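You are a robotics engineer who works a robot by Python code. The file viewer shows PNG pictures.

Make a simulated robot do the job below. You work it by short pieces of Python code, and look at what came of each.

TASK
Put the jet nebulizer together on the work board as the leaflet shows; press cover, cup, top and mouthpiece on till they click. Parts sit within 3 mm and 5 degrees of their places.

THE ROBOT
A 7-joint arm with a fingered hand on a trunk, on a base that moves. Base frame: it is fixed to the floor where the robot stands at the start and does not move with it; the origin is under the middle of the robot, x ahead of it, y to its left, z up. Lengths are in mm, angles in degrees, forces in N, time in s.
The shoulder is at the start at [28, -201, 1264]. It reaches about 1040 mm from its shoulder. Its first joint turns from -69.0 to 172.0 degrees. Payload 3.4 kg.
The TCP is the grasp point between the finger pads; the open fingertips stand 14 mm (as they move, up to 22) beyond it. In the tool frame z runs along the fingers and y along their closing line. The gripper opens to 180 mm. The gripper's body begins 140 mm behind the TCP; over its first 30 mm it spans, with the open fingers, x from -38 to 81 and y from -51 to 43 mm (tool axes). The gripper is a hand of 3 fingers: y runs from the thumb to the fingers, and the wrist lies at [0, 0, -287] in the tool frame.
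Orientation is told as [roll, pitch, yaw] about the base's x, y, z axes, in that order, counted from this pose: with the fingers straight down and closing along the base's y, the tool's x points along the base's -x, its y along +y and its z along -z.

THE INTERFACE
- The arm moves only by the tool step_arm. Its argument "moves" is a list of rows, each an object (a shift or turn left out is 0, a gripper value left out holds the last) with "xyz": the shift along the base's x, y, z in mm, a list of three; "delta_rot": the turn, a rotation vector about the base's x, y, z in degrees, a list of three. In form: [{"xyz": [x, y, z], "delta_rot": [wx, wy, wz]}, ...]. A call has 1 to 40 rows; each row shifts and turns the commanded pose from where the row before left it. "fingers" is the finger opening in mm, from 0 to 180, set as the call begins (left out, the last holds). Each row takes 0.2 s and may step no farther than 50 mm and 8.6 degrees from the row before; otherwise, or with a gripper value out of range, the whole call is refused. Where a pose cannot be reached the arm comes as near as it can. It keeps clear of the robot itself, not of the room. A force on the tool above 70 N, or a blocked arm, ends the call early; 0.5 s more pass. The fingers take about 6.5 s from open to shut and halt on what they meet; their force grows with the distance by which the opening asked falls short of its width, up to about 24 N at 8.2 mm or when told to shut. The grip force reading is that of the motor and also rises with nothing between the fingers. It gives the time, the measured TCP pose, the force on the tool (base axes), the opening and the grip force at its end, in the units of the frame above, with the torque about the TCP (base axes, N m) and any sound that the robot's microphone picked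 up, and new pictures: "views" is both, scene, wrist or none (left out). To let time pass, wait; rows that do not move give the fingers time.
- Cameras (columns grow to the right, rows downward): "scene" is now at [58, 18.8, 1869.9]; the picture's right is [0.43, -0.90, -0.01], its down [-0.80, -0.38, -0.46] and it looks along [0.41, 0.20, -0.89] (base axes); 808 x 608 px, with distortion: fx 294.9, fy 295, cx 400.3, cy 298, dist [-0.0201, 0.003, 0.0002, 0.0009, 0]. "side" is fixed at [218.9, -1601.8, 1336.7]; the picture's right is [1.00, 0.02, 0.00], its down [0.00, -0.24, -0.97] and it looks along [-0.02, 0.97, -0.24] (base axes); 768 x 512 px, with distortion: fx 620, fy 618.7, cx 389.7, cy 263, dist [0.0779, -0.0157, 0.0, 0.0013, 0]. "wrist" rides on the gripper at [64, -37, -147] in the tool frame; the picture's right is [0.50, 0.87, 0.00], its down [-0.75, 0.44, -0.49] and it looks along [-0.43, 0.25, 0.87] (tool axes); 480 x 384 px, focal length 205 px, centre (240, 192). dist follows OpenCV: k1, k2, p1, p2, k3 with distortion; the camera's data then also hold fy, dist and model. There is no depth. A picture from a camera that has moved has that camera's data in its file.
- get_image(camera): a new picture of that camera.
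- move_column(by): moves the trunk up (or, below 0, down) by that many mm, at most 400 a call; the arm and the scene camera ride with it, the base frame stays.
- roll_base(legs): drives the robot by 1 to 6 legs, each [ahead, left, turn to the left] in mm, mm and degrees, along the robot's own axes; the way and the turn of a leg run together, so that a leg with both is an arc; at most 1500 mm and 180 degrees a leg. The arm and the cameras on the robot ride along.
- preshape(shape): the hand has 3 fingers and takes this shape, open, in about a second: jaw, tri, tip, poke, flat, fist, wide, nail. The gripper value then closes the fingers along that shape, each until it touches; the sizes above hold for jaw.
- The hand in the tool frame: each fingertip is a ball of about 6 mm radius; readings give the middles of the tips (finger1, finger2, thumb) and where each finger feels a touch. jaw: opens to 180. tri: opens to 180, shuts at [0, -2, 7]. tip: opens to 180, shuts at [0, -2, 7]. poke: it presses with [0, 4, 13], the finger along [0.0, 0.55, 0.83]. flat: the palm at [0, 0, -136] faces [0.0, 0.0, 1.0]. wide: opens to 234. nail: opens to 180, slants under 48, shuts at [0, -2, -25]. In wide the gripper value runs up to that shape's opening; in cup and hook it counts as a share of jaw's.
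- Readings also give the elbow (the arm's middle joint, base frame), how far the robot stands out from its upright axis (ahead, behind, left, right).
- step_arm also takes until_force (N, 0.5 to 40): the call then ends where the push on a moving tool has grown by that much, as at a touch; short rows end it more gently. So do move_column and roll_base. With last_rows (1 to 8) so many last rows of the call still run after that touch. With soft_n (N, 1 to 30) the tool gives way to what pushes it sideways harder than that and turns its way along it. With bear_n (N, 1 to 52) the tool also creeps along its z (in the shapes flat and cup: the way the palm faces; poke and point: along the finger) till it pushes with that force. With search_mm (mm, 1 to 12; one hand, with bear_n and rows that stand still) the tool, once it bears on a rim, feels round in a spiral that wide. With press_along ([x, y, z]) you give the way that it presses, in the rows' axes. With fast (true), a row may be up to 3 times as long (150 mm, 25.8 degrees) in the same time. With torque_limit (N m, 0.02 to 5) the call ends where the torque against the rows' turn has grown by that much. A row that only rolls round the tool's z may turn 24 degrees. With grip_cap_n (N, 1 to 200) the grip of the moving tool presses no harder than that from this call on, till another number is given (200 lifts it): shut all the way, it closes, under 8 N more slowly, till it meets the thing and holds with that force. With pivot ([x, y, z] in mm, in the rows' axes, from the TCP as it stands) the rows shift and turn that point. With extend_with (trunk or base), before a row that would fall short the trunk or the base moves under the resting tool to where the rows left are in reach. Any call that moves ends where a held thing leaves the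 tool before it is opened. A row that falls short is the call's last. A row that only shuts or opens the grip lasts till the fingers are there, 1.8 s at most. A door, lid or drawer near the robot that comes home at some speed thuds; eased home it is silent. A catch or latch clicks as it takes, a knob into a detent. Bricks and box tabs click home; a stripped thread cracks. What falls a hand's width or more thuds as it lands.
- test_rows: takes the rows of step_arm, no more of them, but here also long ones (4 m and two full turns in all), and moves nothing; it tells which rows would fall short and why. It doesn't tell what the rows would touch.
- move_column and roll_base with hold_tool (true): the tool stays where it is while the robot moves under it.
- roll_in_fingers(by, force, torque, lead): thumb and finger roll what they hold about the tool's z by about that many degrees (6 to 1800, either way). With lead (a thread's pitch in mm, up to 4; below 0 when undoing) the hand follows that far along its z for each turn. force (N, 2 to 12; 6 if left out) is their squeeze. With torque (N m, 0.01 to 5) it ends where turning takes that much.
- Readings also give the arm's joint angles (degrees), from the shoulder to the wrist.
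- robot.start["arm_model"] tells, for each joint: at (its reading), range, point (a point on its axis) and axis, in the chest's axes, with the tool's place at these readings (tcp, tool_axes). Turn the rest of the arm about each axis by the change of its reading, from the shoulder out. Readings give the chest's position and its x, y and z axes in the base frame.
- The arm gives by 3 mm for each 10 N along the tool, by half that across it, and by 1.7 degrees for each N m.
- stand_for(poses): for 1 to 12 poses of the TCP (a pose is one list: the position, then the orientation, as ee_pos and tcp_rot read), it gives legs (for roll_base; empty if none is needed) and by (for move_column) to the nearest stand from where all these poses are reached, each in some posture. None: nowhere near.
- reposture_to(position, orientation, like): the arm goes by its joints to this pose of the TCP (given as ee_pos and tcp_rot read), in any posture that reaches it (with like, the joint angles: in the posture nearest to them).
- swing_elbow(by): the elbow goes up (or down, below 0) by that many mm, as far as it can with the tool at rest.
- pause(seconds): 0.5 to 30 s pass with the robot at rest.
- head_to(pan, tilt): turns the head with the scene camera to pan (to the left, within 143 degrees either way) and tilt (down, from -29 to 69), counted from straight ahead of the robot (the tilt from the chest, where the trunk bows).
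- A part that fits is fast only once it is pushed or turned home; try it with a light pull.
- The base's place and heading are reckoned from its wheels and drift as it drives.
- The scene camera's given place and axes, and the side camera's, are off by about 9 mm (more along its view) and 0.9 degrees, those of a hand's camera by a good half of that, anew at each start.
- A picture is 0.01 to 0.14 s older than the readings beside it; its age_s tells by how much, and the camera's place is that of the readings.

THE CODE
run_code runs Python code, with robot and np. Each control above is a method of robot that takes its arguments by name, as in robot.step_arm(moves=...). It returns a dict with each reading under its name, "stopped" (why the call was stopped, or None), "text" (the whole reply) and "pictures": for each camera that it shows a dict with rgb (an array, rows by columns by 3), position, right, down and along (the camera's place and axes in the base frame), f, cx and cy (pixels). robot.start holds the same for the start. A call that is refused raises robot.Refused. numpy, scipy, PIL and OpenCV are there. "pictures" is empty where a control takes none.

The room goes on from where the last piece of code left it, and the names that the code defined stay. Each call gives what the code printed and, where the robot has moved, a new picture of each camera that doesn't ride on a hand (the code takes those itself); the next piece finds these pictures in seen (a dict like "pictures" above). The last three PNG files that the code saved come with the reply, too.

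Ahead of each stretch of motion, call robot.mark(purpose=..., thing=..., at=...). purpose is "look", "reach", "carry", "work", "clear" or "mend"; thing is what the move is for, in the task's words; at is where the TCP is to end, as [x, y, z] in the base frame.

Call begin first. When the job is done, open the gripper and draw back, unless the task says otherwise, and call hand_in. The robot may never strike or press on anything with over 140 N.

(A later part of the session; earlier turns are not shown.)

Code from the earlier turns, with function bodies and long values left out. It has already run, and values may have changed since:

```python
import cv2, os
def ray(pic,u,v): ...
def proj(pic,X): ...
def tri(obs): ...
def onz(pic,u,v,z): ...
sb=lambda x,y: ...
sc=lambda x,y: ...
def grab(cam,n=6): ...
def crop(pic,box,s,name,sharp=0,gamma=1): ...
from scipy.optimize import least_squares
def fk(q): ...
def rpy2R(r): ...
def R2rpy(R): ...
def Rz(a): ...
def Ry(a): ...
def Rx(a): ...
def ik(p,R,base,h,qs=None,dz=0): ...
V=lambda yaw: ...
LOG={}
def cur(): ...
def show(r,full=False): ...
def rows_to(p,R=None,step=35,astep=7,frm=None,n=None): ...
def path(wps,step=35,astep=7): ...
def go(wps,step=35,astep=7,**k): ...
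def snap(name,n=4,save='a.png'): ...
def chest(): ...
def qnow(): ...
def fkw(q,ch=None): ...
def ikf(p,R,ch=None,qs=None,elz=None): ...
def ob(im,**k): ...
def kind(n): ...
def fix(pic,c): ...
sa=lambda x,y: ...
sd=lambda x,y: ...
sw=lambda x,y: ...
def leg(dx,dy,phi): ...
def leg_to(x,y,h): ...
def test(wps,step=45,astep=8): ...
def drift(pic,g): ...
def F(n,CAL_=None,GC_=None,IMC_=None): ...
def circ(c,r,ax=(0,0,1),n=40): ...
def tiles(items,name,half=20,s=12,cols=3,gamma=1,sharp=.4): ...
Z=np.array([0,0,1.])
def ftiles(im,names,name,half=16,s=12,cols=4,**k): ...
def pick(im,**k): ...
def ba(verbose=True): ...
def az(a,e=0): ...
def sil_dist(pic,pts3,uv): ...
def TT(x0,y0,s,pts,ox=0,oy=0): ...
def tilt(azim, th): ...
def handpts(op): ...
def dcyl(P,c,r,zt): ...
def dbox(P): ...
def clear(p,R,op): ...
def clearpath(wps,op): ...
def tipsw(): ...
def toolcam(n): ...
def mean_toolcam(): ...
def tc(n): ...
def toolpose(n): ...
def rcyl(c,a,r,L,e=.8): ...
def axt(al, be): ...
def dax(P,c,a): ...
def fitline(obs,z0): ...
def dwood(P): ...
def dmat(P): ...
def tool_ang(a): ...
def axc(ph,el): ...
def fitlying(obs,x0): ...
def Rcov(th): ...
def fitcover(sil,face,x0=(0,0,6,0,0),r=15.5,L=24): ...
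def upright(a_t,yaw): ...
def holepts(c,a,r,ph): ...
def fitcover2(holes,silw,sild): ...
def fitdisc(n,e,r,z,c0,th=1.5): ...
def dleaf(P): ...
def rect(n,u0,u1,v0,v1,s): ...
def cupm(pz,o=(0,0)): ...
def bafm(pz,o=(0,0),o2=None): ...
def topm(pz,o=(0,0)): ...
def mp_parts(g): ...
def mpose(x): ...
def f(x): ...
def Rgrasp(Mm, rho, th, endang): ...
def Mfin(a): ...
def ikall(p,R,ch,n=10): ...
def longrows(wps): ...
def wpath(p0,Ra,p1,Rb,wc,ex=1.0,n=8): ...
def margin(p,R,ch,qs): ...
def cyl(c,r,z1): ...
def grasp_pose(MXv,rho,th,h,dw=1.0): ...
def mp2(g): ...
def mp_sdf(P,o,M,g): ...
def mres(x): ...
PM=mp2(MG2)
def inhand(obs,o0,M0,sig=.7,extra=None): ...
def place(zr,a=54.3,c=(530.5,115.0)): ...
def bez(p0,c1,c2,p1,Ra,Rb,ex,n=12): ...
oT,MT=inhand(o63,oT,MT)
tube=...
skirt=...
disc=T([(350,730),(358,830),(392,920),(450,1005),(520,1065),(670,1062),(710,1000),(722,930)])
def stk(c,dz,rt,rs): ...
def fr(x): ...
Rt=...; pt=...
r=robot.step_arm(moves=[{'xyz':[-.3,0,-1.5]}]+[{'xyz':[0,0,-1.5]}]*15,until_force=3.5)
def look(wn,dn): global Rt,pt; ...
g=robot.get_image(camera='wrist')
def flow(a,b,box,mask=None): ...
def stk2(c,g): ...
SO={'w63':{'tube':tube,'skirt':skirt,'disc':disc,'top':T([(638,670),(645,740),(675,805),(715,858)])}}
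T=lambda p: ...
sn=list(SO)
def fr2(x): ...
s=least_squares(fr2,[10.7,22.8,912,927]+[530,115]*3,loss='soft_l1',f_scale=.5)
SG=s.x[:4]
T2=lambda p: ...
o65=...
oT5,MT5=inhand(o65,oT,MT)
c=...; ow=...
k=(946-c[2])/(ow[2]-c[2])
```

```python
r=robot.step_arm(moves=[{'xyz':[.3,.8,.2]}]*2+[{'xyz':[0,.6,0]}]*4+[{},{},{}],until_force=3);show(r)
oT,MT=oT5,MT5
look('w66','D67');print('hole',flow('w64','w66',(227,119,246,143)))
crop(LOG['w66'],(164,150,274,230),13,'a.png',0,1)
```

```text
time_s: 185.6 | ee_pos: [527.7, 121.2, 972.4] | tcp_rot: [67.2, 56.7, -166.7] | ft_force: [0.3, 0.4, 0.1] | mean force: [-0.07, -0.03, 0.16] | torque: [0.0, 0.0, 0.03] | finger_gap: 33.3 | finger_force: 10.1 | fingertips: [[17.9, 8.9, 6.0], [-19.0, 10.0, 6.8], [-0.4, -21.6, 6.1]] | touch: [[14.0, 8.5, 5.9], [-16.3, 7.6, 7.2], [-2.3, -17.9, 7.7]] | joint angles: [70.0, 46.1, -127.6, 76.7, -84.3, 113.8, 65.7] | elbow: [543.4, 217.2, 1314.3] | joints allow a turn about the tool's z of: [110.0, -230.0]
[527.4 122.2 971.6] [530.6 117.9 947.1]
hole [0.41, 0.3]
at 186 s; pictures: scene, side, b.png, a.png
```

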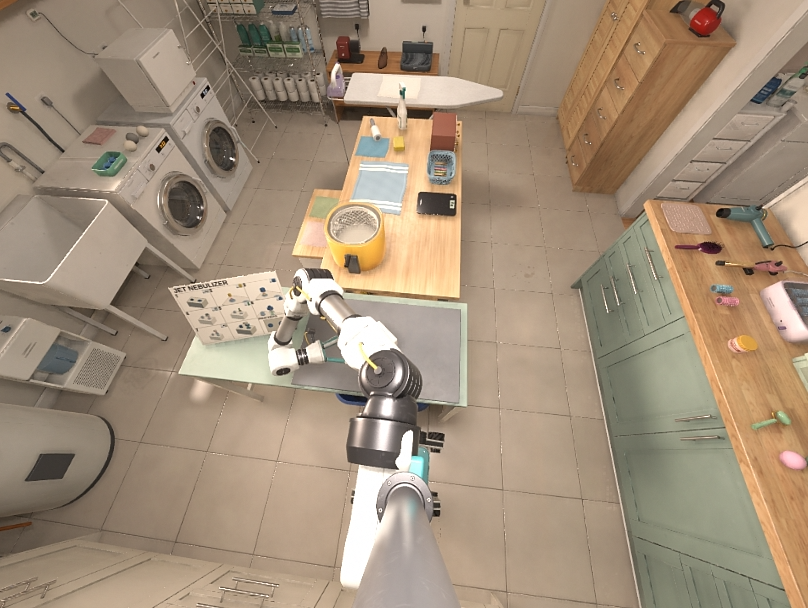

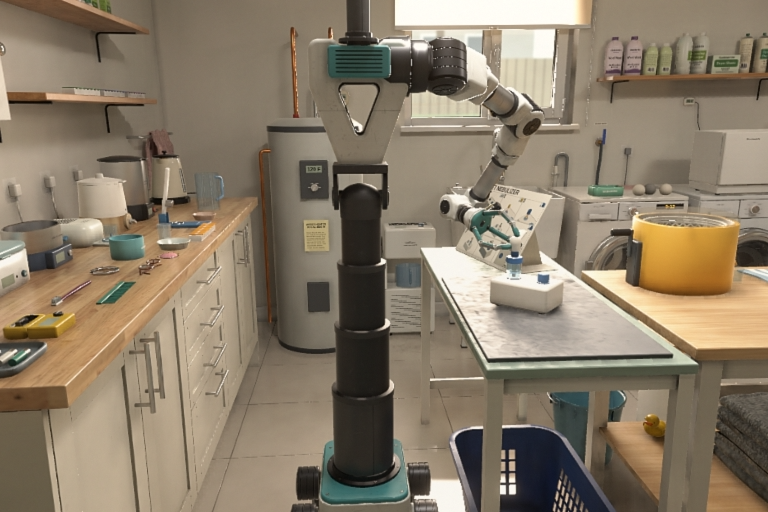

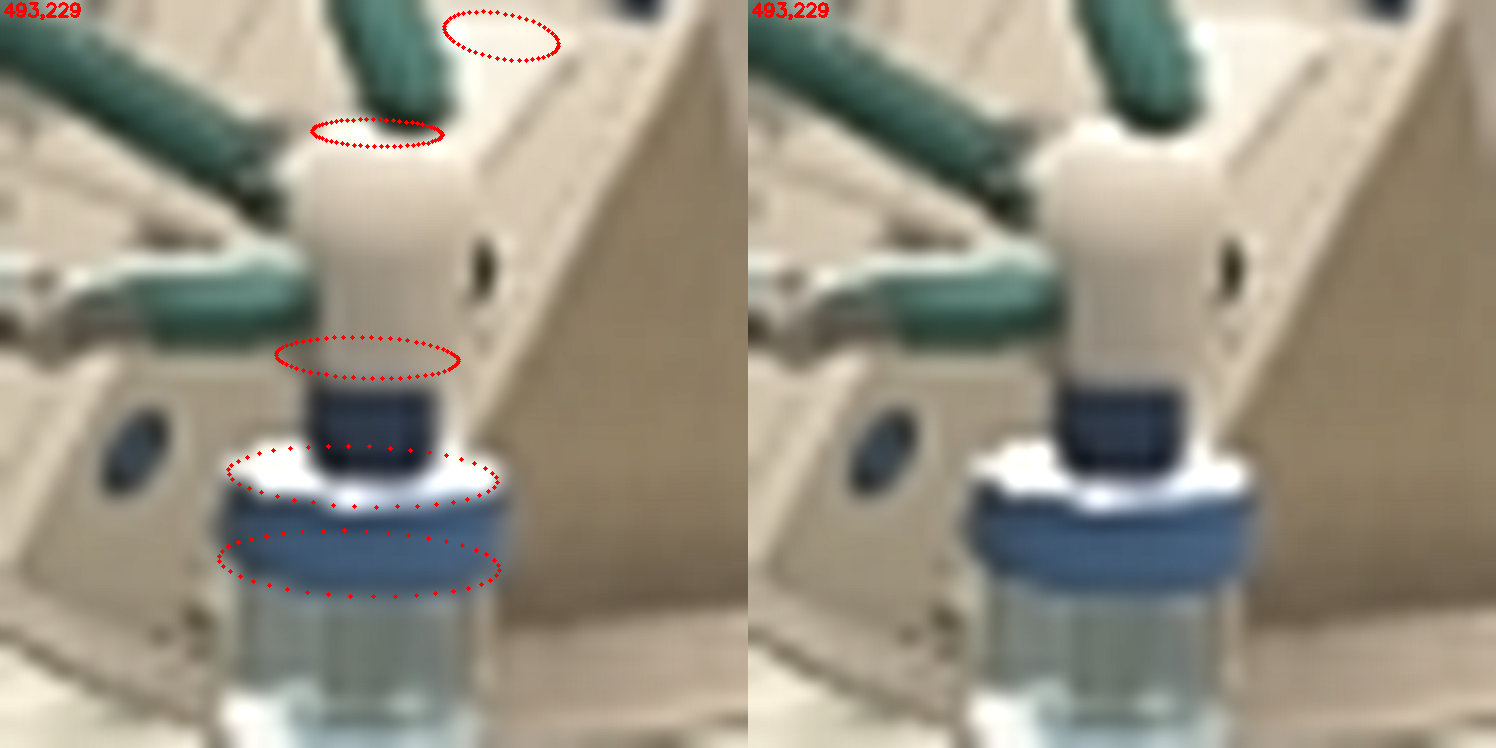

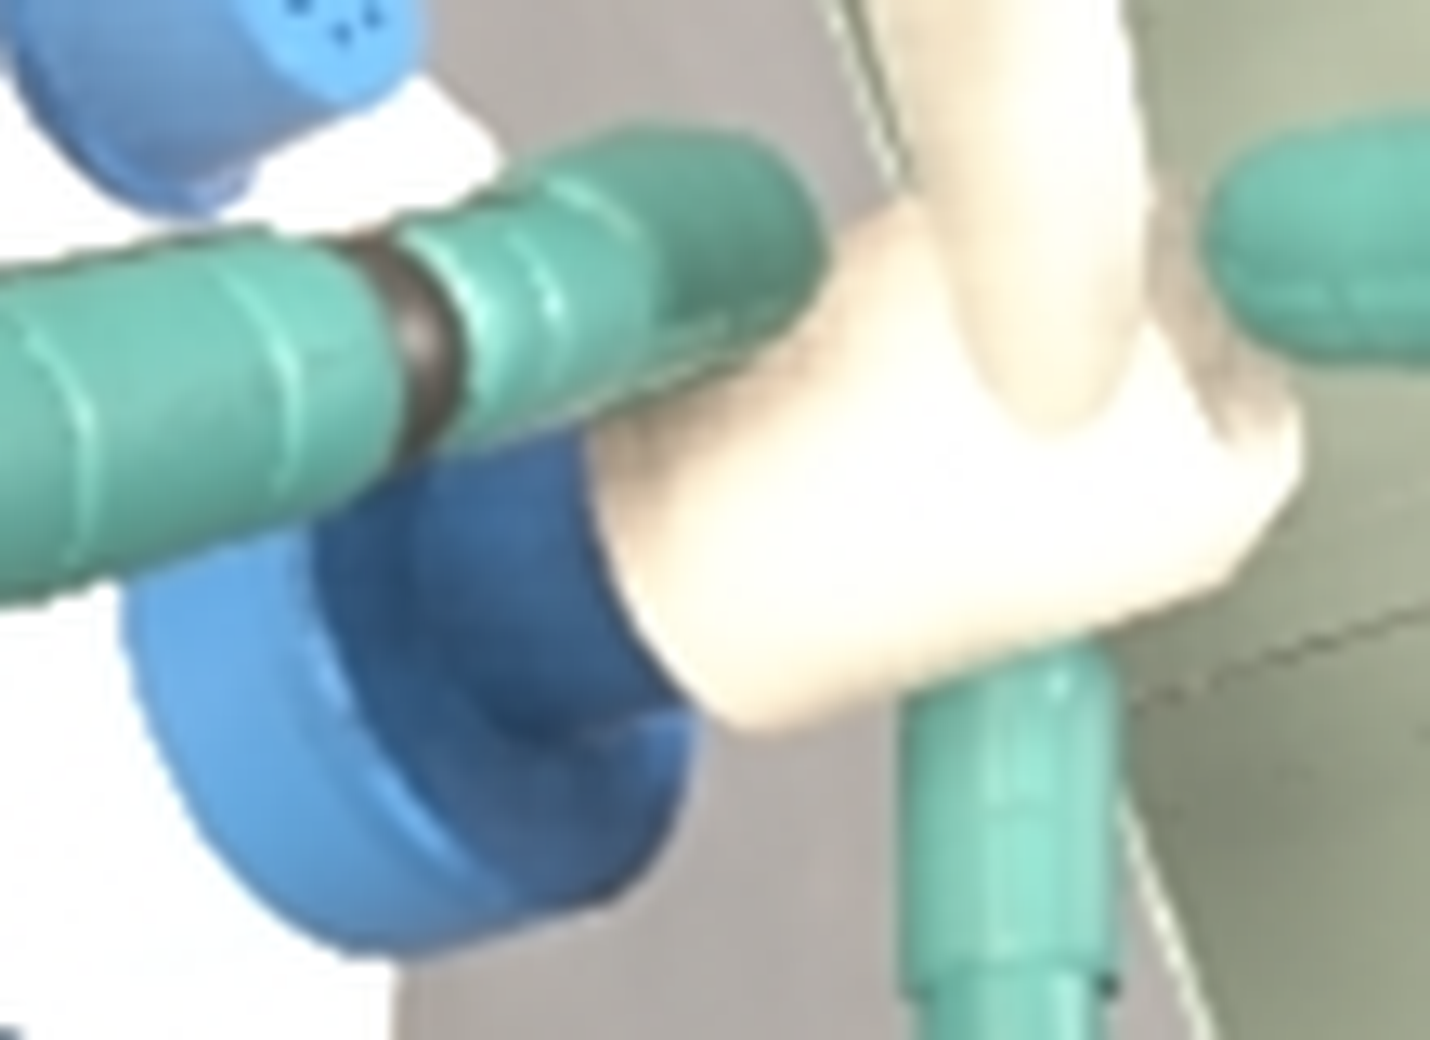

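```python
r=robot.step_arm(moves=[{'xyz':[0,0,-1.3]}]*15,until_force=3.5);show(r)
look('w67','D68');print('hole',flow('w64','w67',(227,119,246,143)))
```

```text
time_s: 187.7 | ee_pos: [525.2, 120.2, 963.9] | tcp_rot: [67.3, 56.6, -166.8] | ft_force: [-1.0, 0.3, -1.0] | torque: [0.0, 0.03, -0.01] | finger_gap: 33.3 | finger_force: 10.0 | fingertips: [[17.9, 8.9, 6.0], [-19.0, 10.0, 6.8], [0.4, -20.8, 6.8]] | touch: [[14.1, 6.6, 6.3], [-17.1, 7.2, 6.9], [-2.0, -17.7, 7.7]] | joint angles: [69.1, 45.5, -127.5, 75.5, -84.5, 113.3, 65.3] | elbow: [539.8, 217.2, 1309.6] | joints allow a turn about the tool's z of: [110.0, -230.0] | stopped in row 8: the force on the tool changed by as much as was asked; the commanded pose now lies on the row's line, as far along as the tool got
[527.3 122.2 964.6] [530.4 117.9 940. ]
hole [-1.07, 0.4]
at 188 s; pictures: scene, side, a.png, b.png
```

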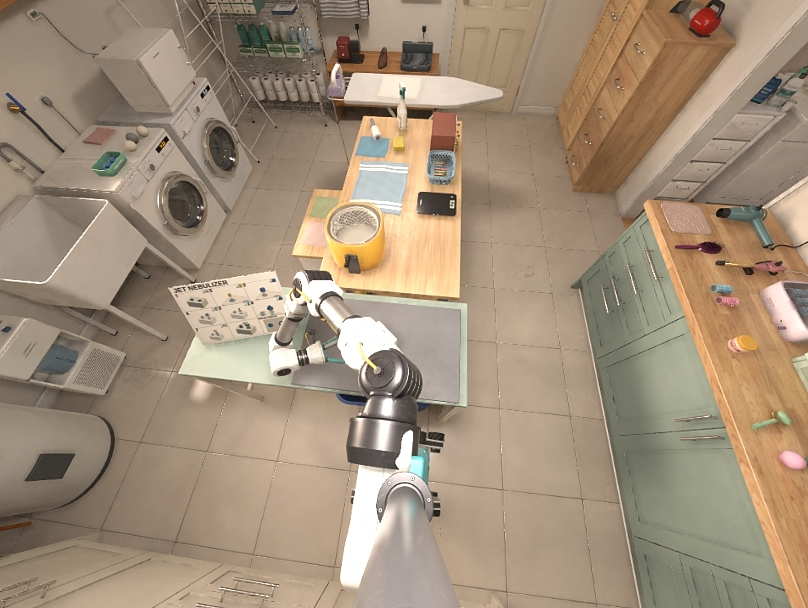

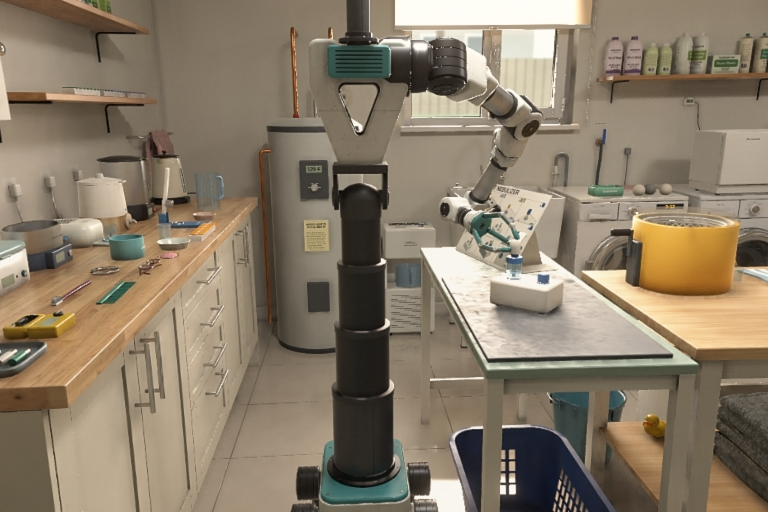

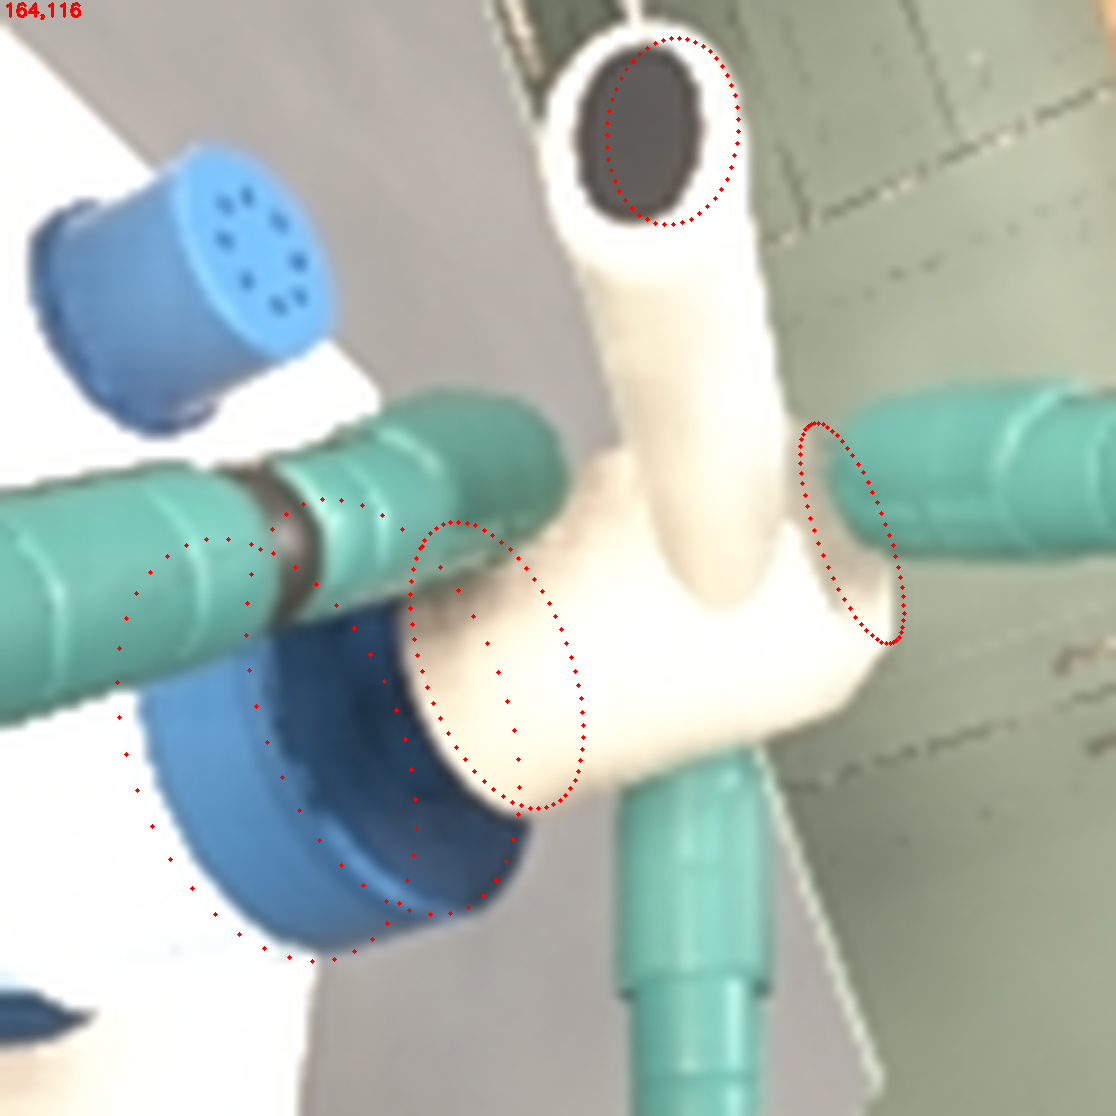

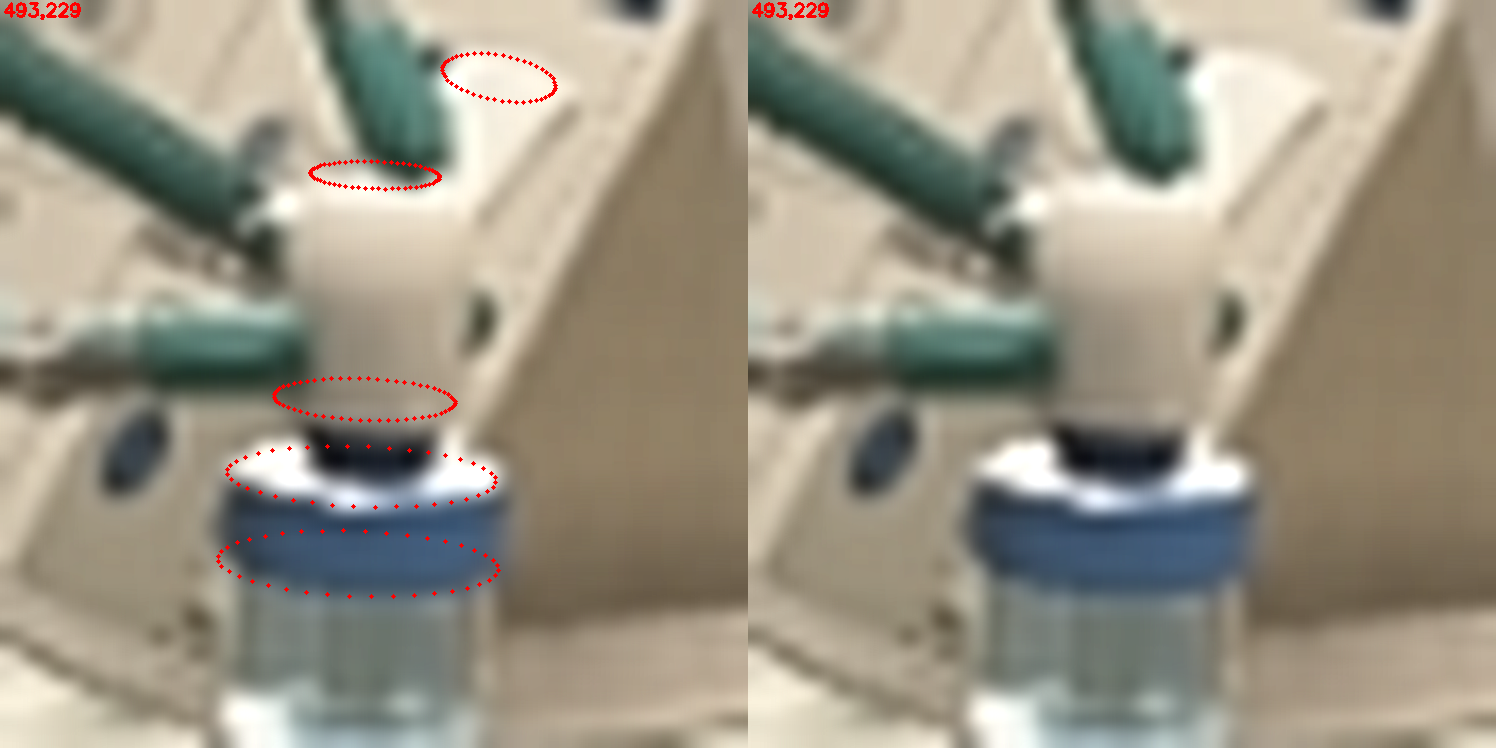

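```python
r=robot.step_arm(moves=[{'xyz':[-.3,0,-1.2]}]+[{'xyz':[0,0,-1.2]}]*12,until_force=9);show(r)
look('w68','D69');print('hole',flow('w64','w68',(227,119,246,143)))
```

```text
time_s: 190.5 | ee_pos: [527.1, 121.6, 957.5] | tcp_rot: [67.7, 56.8, -166.5] | ft_force: [0.2, 0.2, 3.1] | torque: [-0.03, -0.01, -0.03] | finger_gap: 33.3 | finger_force: 9.7 | fingertips: [[18.1, 10.1, 5.6], [-17.9, 10.7, 6.0], [0.0, -21.3, 6.3]] | touch: [[15.6, 7.8, 6.7], [-16.7, 8.3, 6.8], [-2.0, -17.2, 6.5]] | joint angles: [68.2, 44.7, -127.5, 73.9, -84.6, 112.9, 64.7] | elbow: [536.6, 217.1, 1305.4] | joints allow a turn about the tool's z of: [110.0, -230.0] | stopped in row 11: the force on the tool changed by as much as was asked; the commanded pose now lies on the row's line, as far along as the tool got
[527.8 122.  956.1] [531.1 117.6 931.6]
hole [0.83, 0.27]
at 191 s; pictures: scene, side, a.png, b.png
```

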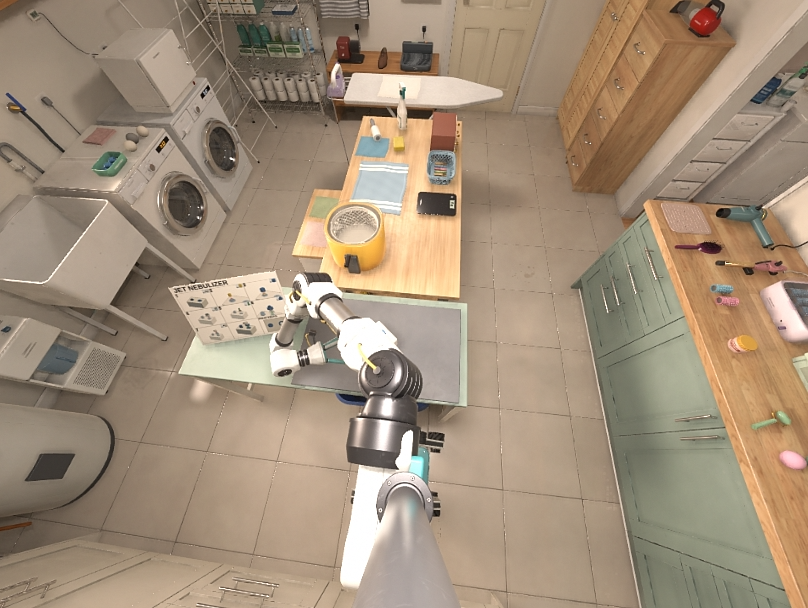

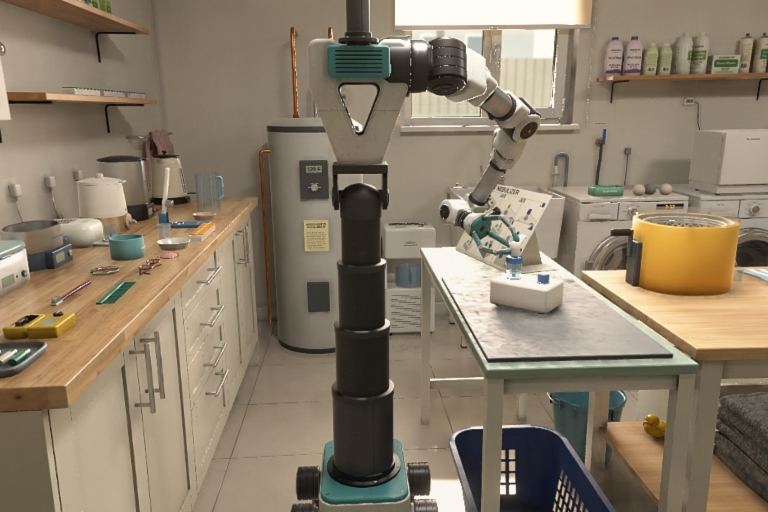

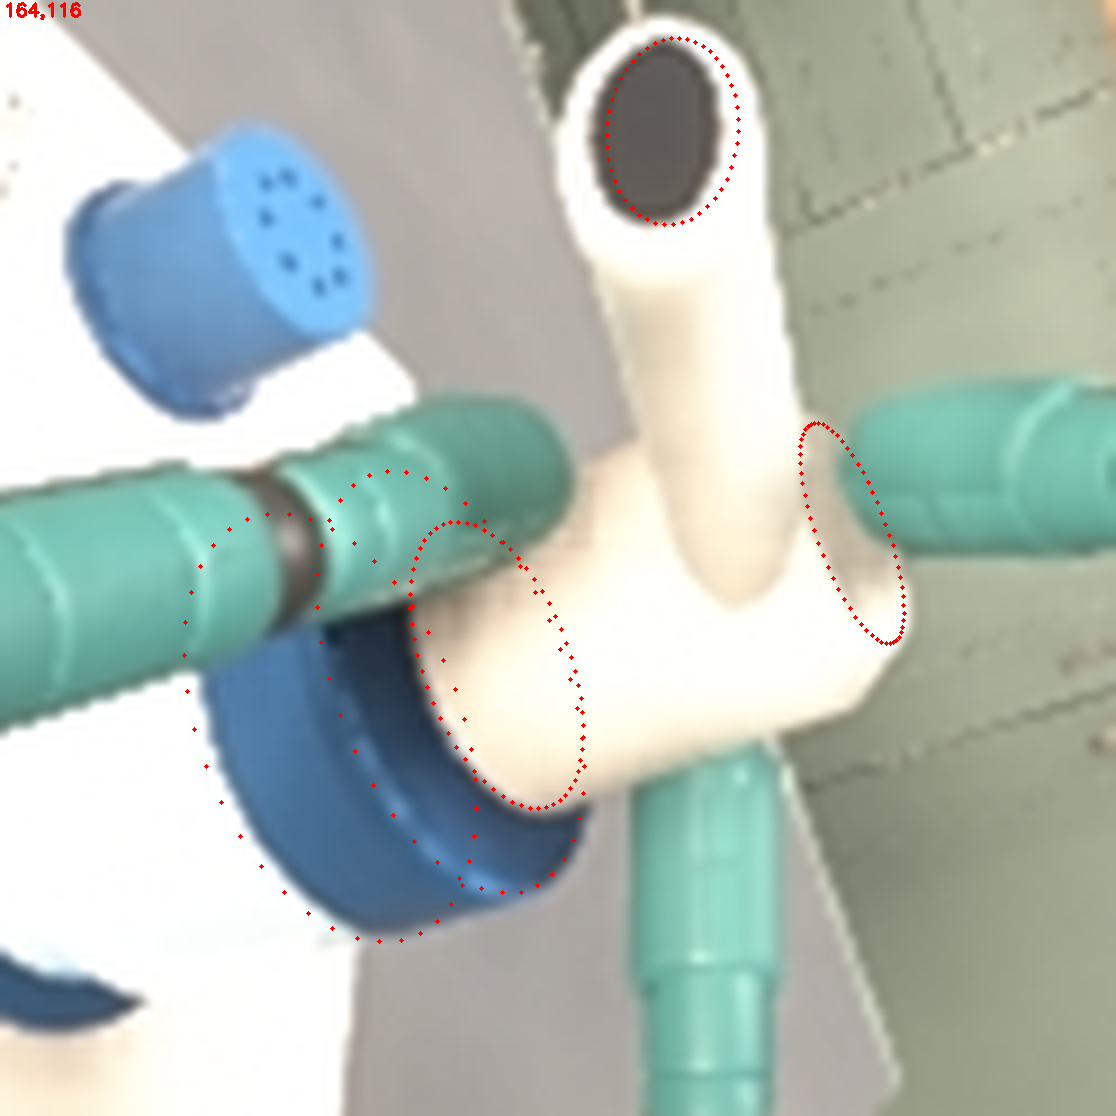

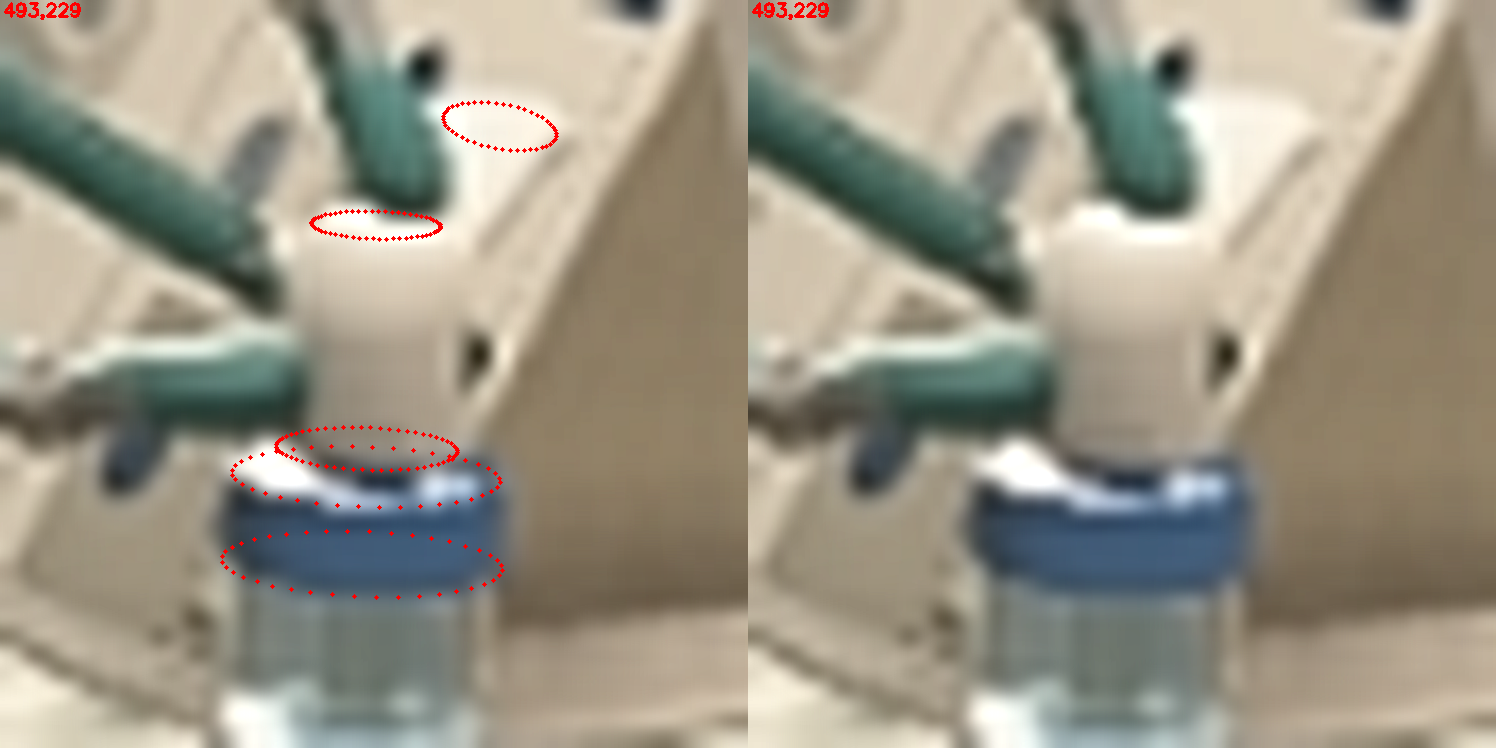

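```python
crop(LOG['w68'],(180,114,270,224),11,'a.png',0,1)
crop(LOG['w67'],(180,114,270,224),11,'b.png',0,1)
for k in LOG:
    if k[0]=='w' and 'r' in LOG[k] and 'heard' in LOG[k]['r']['text']:
        r_=LOG[k]['r'];print(k,r_['ee_pos'],r_['ft_force'],[l for l in r_['text'].split('\n') if 'heard' in l or 'stopped' in l])
```

```text
w8 [642.5, 7.0, 916.0] [-0.1, 0.7, -0.3] ['heard: thud', 'stopped in row 10: the held thing left the tool; the commanded pose is now the measured one']
w31 [600.7, 58.3, 889.7] [-0.2, -0.4, -1.0] ['heard: snap', "stopped in row 15: the force on the tool changed by as much as was asked; the commanded pose now lies on the row's line, as far along as the tool got"]
w41 [531.0, 116.4, 912.0] [-0.8, -1.1, 2.0] ['heard: snap', "stopped in row 16: the force on the tool changed by as much as was asked; the commanded pose now lies on the row's line, as far along as the tool got"]
w56 [532.3, 114.8, 942.5] [0.1, -0.1, 2.6] ['heard: snap', "stopped in row 16: the force on the tool changed by as much as was asked; the commanded pose now lies on the row's line, as far along as the tool got"]
at 191 s; pictures: a.png, b.png
```

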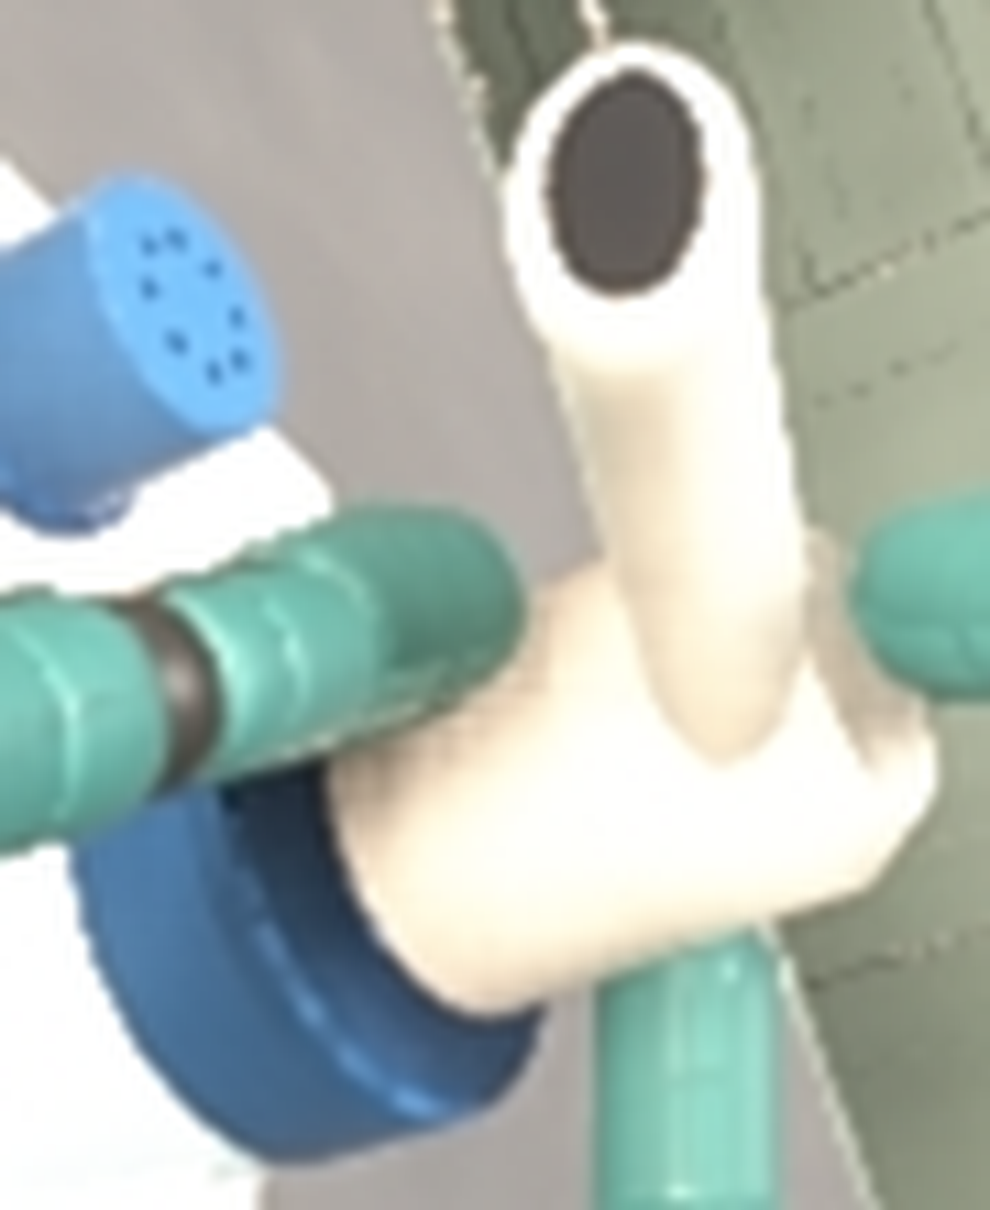

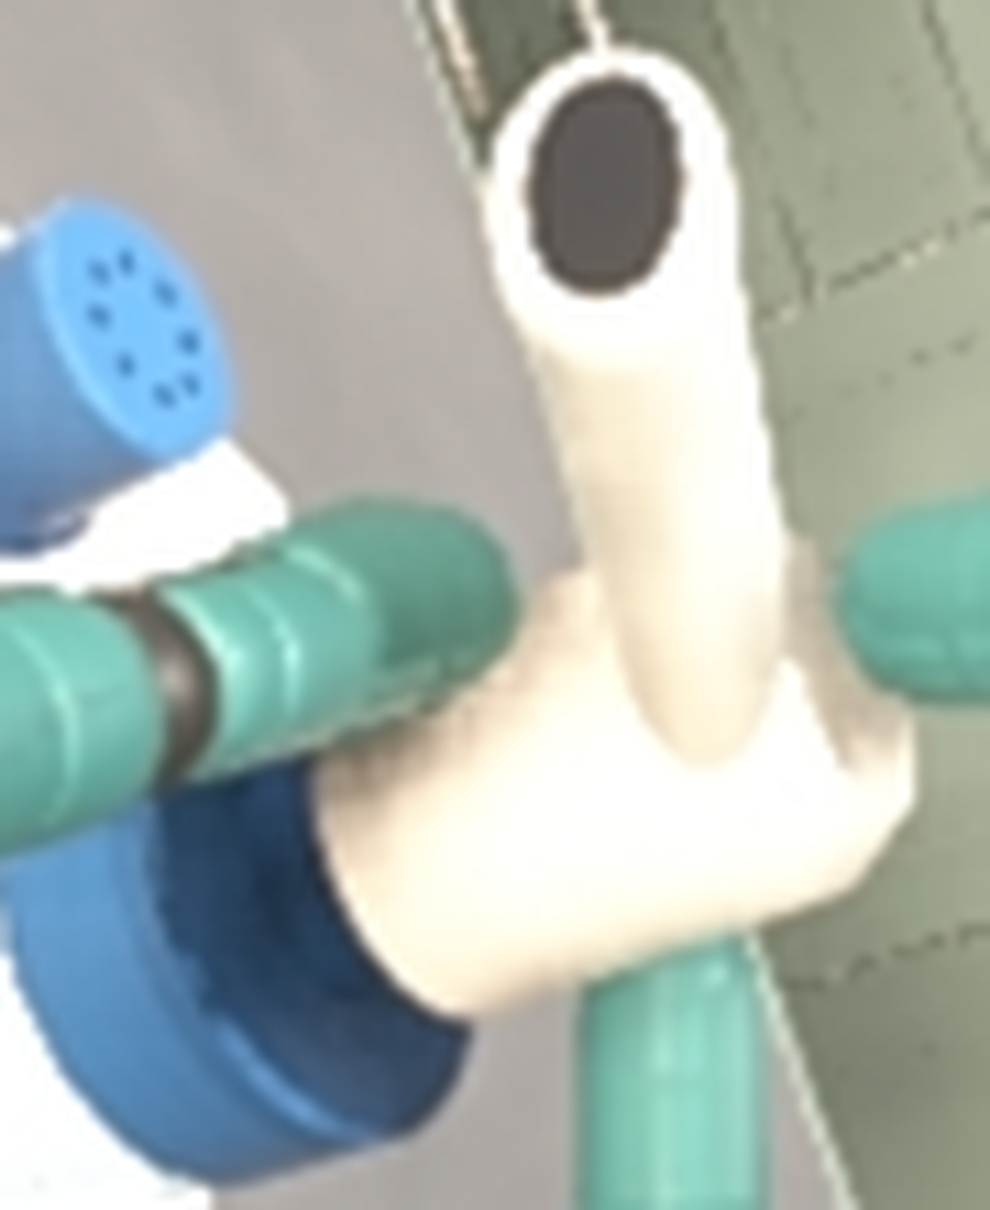

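```python
T=lambda p:TT(180,114,11,p)
o68={'body':T([(550,585),(595,565),(329,780),(343,850),(378,925),(425,985),(480,1017),(560,995),(650,962),(740,928),(820,902),(865,888),(900,840),(932,798),(937,750),(928,710),(835,550)]),
 'cap':T([(937,750),(928,710),(835,550),(815,528),(870,768),(838,720),(812,668)]),
 'spout':T([(555,380),(580,470),(602,545),(770,340),(790,450),(803,515)]),
 'lip':T([(503,215),(512,280),(520,135),(565,70),(632,41),(698,65),(745,130),(761,210)]),
 'hole':T([(632,68),(680,98),(704,180),(683,260),(620,296),(570,268),(548,185),(570,110)])}
oT8,MT8=inhand(o68,oT,MT)
SO['w68']={'skirt':T([(70,860),(92,950),(135,1040),(195,1115),(255,1158),(310,1165),(390,1143),(460,1122),(510,1090),(540,1035)]),'disc':T([(216,800),(240,880),(285,965),(345,1040),(410,1090),(510,1090),(540,1035)])}
s=least_squares(lambda x:np.concatenate([sil_dist(F('w68'),stk2(x[:2],SG)[k]+x[2]*Z,uv) for k,uv in SO['w68'].items()]+[[(x[1]-115.4)]]),[530,115,0]);print(s.x)
p_,R_=toolpose('w68');c=F('w68')['position'];ow=c+1.018*(R_@oT8+p_-c);Mw=R_@MT8
print('rim',ow,'gap',ow[2]-SG[3]-s.x[2],'tilt',np.degrees(Mw[:2,2]),'az',np.degrees(np.arctan2(Mw[1,0],Mw[0,0])).round(1))
```

```text
d [0.14, 0.37, -0.09, -0.1, 0.32, -1.6] rot in part axes [0.3 1.6 0.4] sd [0.17, 0.14, 0.29, 0.46, 0.34, 0.24] rms 0.27
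[531.6 115.4  -1.3]
rim [531.  114.5 930.3] gap 3.5285855124060026 tilt [0.9 0.4] az 55.0
at 191 s; pictures: none, as the robot has not moved
```

```python
r=robot.step_arm(moves=[{'xyz':[0,0,-.9]}]*11,until_force=11);show(r)
oT,MT=oT8,MT8
look('w69','D70');print('hole',flow('w64','w69',(227,119,246,143)))
crop(LOG['w69'],(180,114,270,224),11,'a.png',0,1)
```

```text
time_s: 193.0 | ee_pos: [526.9, 121.7, 950.3] | tcp_rot: [68.5, 57.0, -165.7] | ft_force: [0.9, 0.8, 13.1] | torque: [-0.09, -0.13, 0.02] | finger_gap: 33.4 | finger_force: 10.1 | fingertips: [[18.6, 10.8, 7.4], [-17.9, 10.7, 6.0], [0.4, -20.5, 6.5]] | touch: [[16.0, 9.1, 7.1], [-16.5, 8.4, 7.3], [-3.1, -17.6, 7.3]] | joint angles: [67.2, 43.7, -127.5, 72.1, -84.6, 112.9, 63.9] | elbow: [530.2, 218.7, 1298.9] | joints allow a turn about the tool's z of: [110.0, -230.0] | heard: snap
[526.6 122.2 950.4] [529.5 117.3 926.3]
hole [3.98, -0.85]
at 193 s; pictures: scene, side, b.png, a.png
```

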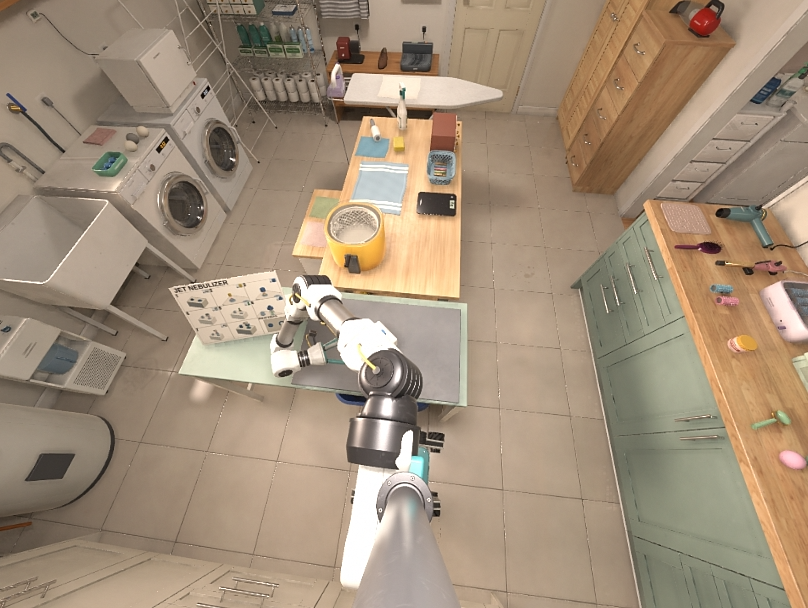

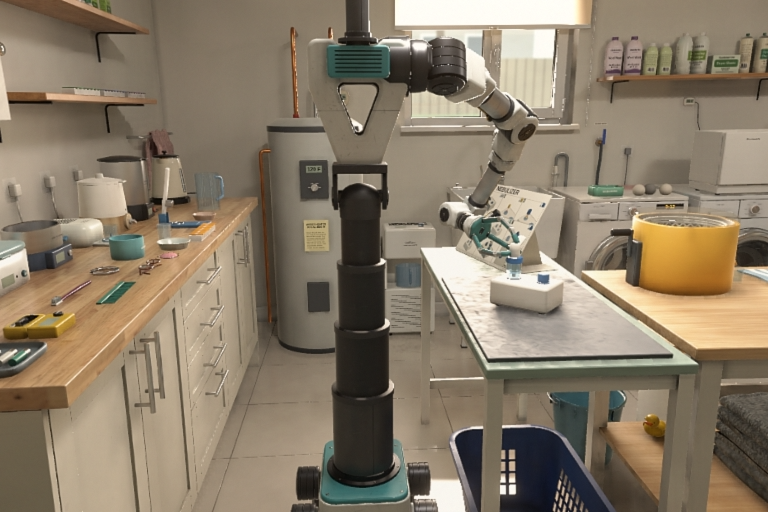

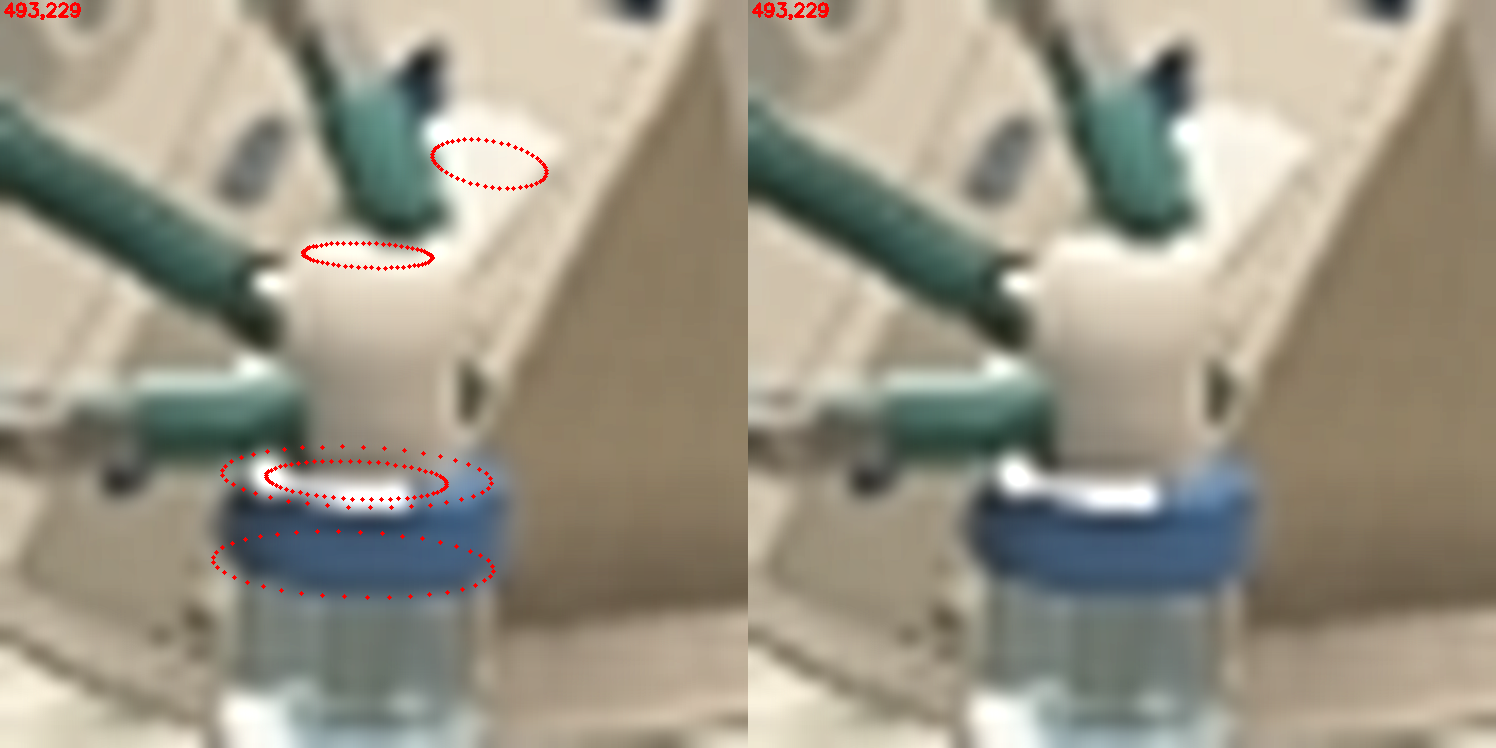

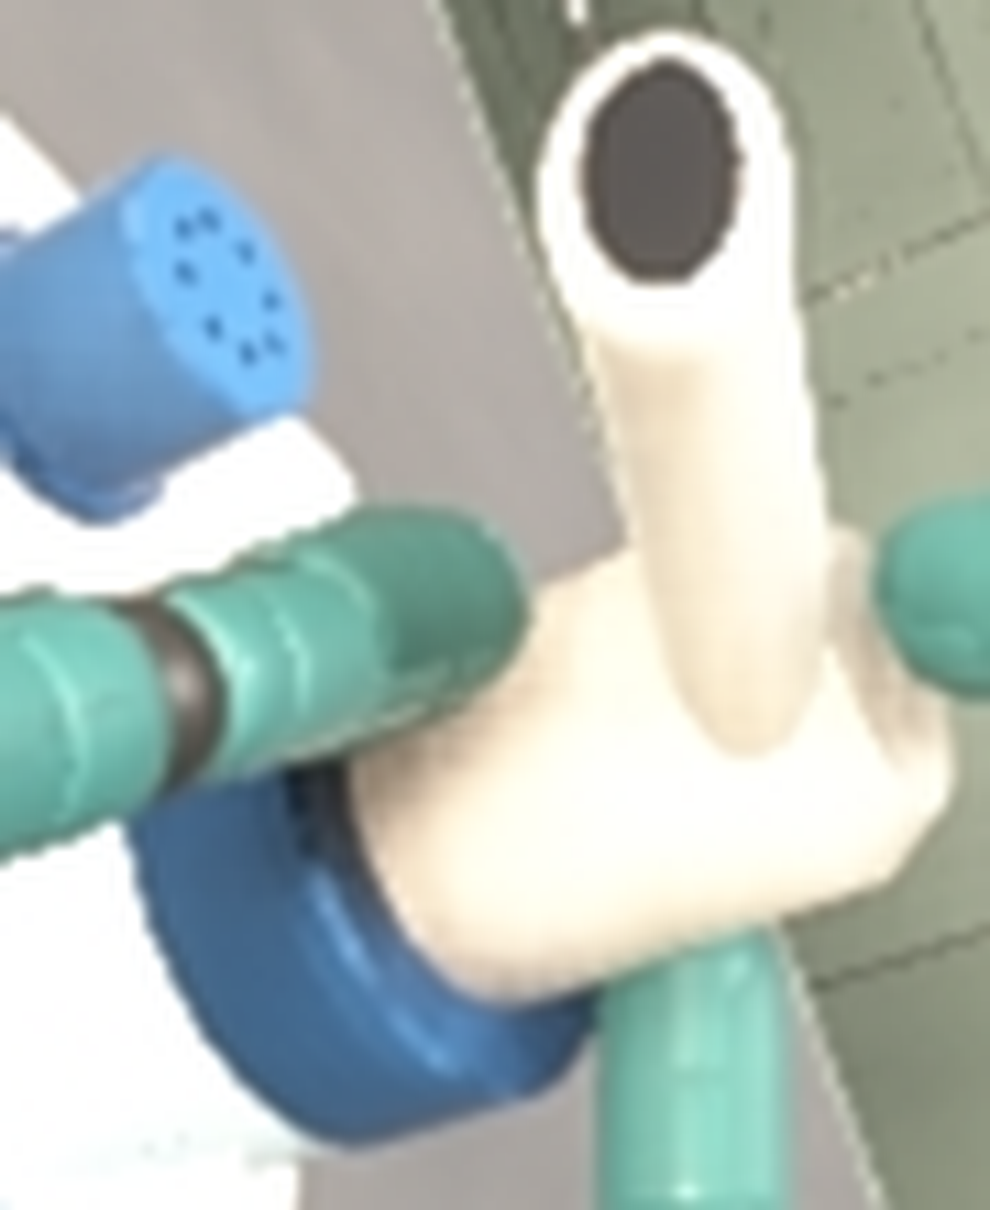

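```python
r=robot.step_arm(moves=[{'xyz':[0,0,1.6]}]*4,until_force=17);show(r)
fz=r['ft_force'][2]
if fz>-3.5:
    n=int(np.clip(round((fz+4.5)*.62/.8),1,7))
    r=robot.step_arm(moves=[{'xyz':[0,0,.8]}]*n,until_force=float(max(1.5,fz+5.5)));show(r)
look('w70','D71');crop(LOG['w70'],(180,114,270,224),11,'a.png',0,1)
```

```text
time_s: 194.3 | ee_pos: [526.2, 120.5, 953.4] | tcp_rot: [67.9, 56.9, -166.0] | ft_force: [-0.2, 0.9, 3.8] | torque: [-0.01, 0.01, 0.0] | finger_gap: 33.1 | finger_force: 10.3 | fingertips: [[18.4, 10.3, 5.3], [-18.9, 9.5, 5.9], [-0.9, -21.4, 7.0]] | touch: [[13.6, 8.1, 5.9], [-16.6, 6.6, 7.0], [-2.7, -18.0, 7.8]] | joint angles: [67.6, 44.3, -127.4, 73.2, -84.7, 112.8, 64.3] | elbow: [534.6, 217.1, 1301.2] | joints allow a turn about the tool's z of: [110.0, -230.0]
time_s: 196.0 | ee_pos: [526.0, 120.1, 958.4] | tcp_rot: [67.6, 56.7, -166.4] | ft_force: [-0.4, -1.4, -3.7] | torque: [0.06, 0.07, 0.01] | finger_gap: 32.8 | finger_force: 10.0 | fingertips: [[15.2, 7.5, 5.7], [-20.6, 9.4, 6.4], [-0.9, -21.4, 7.0]] | touch: [[10.9, 5.4, 6.1], [-19.3, 6.4, 6.9], [-2.0, -18.9, 6.8]] | joint angles: [68.1, 44.8, -127.3, 74.1, -84.6, 113.0, 64.7] | elbow: [533.8, 218.8, 1306.5] | joints allow a turn about the tool's z of: [110.0, -230.0]
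[526.5 120.2 957.1] [529.3 115.4 932.9]
at 196 s; pictures: scene, side, b.png, a.png
```

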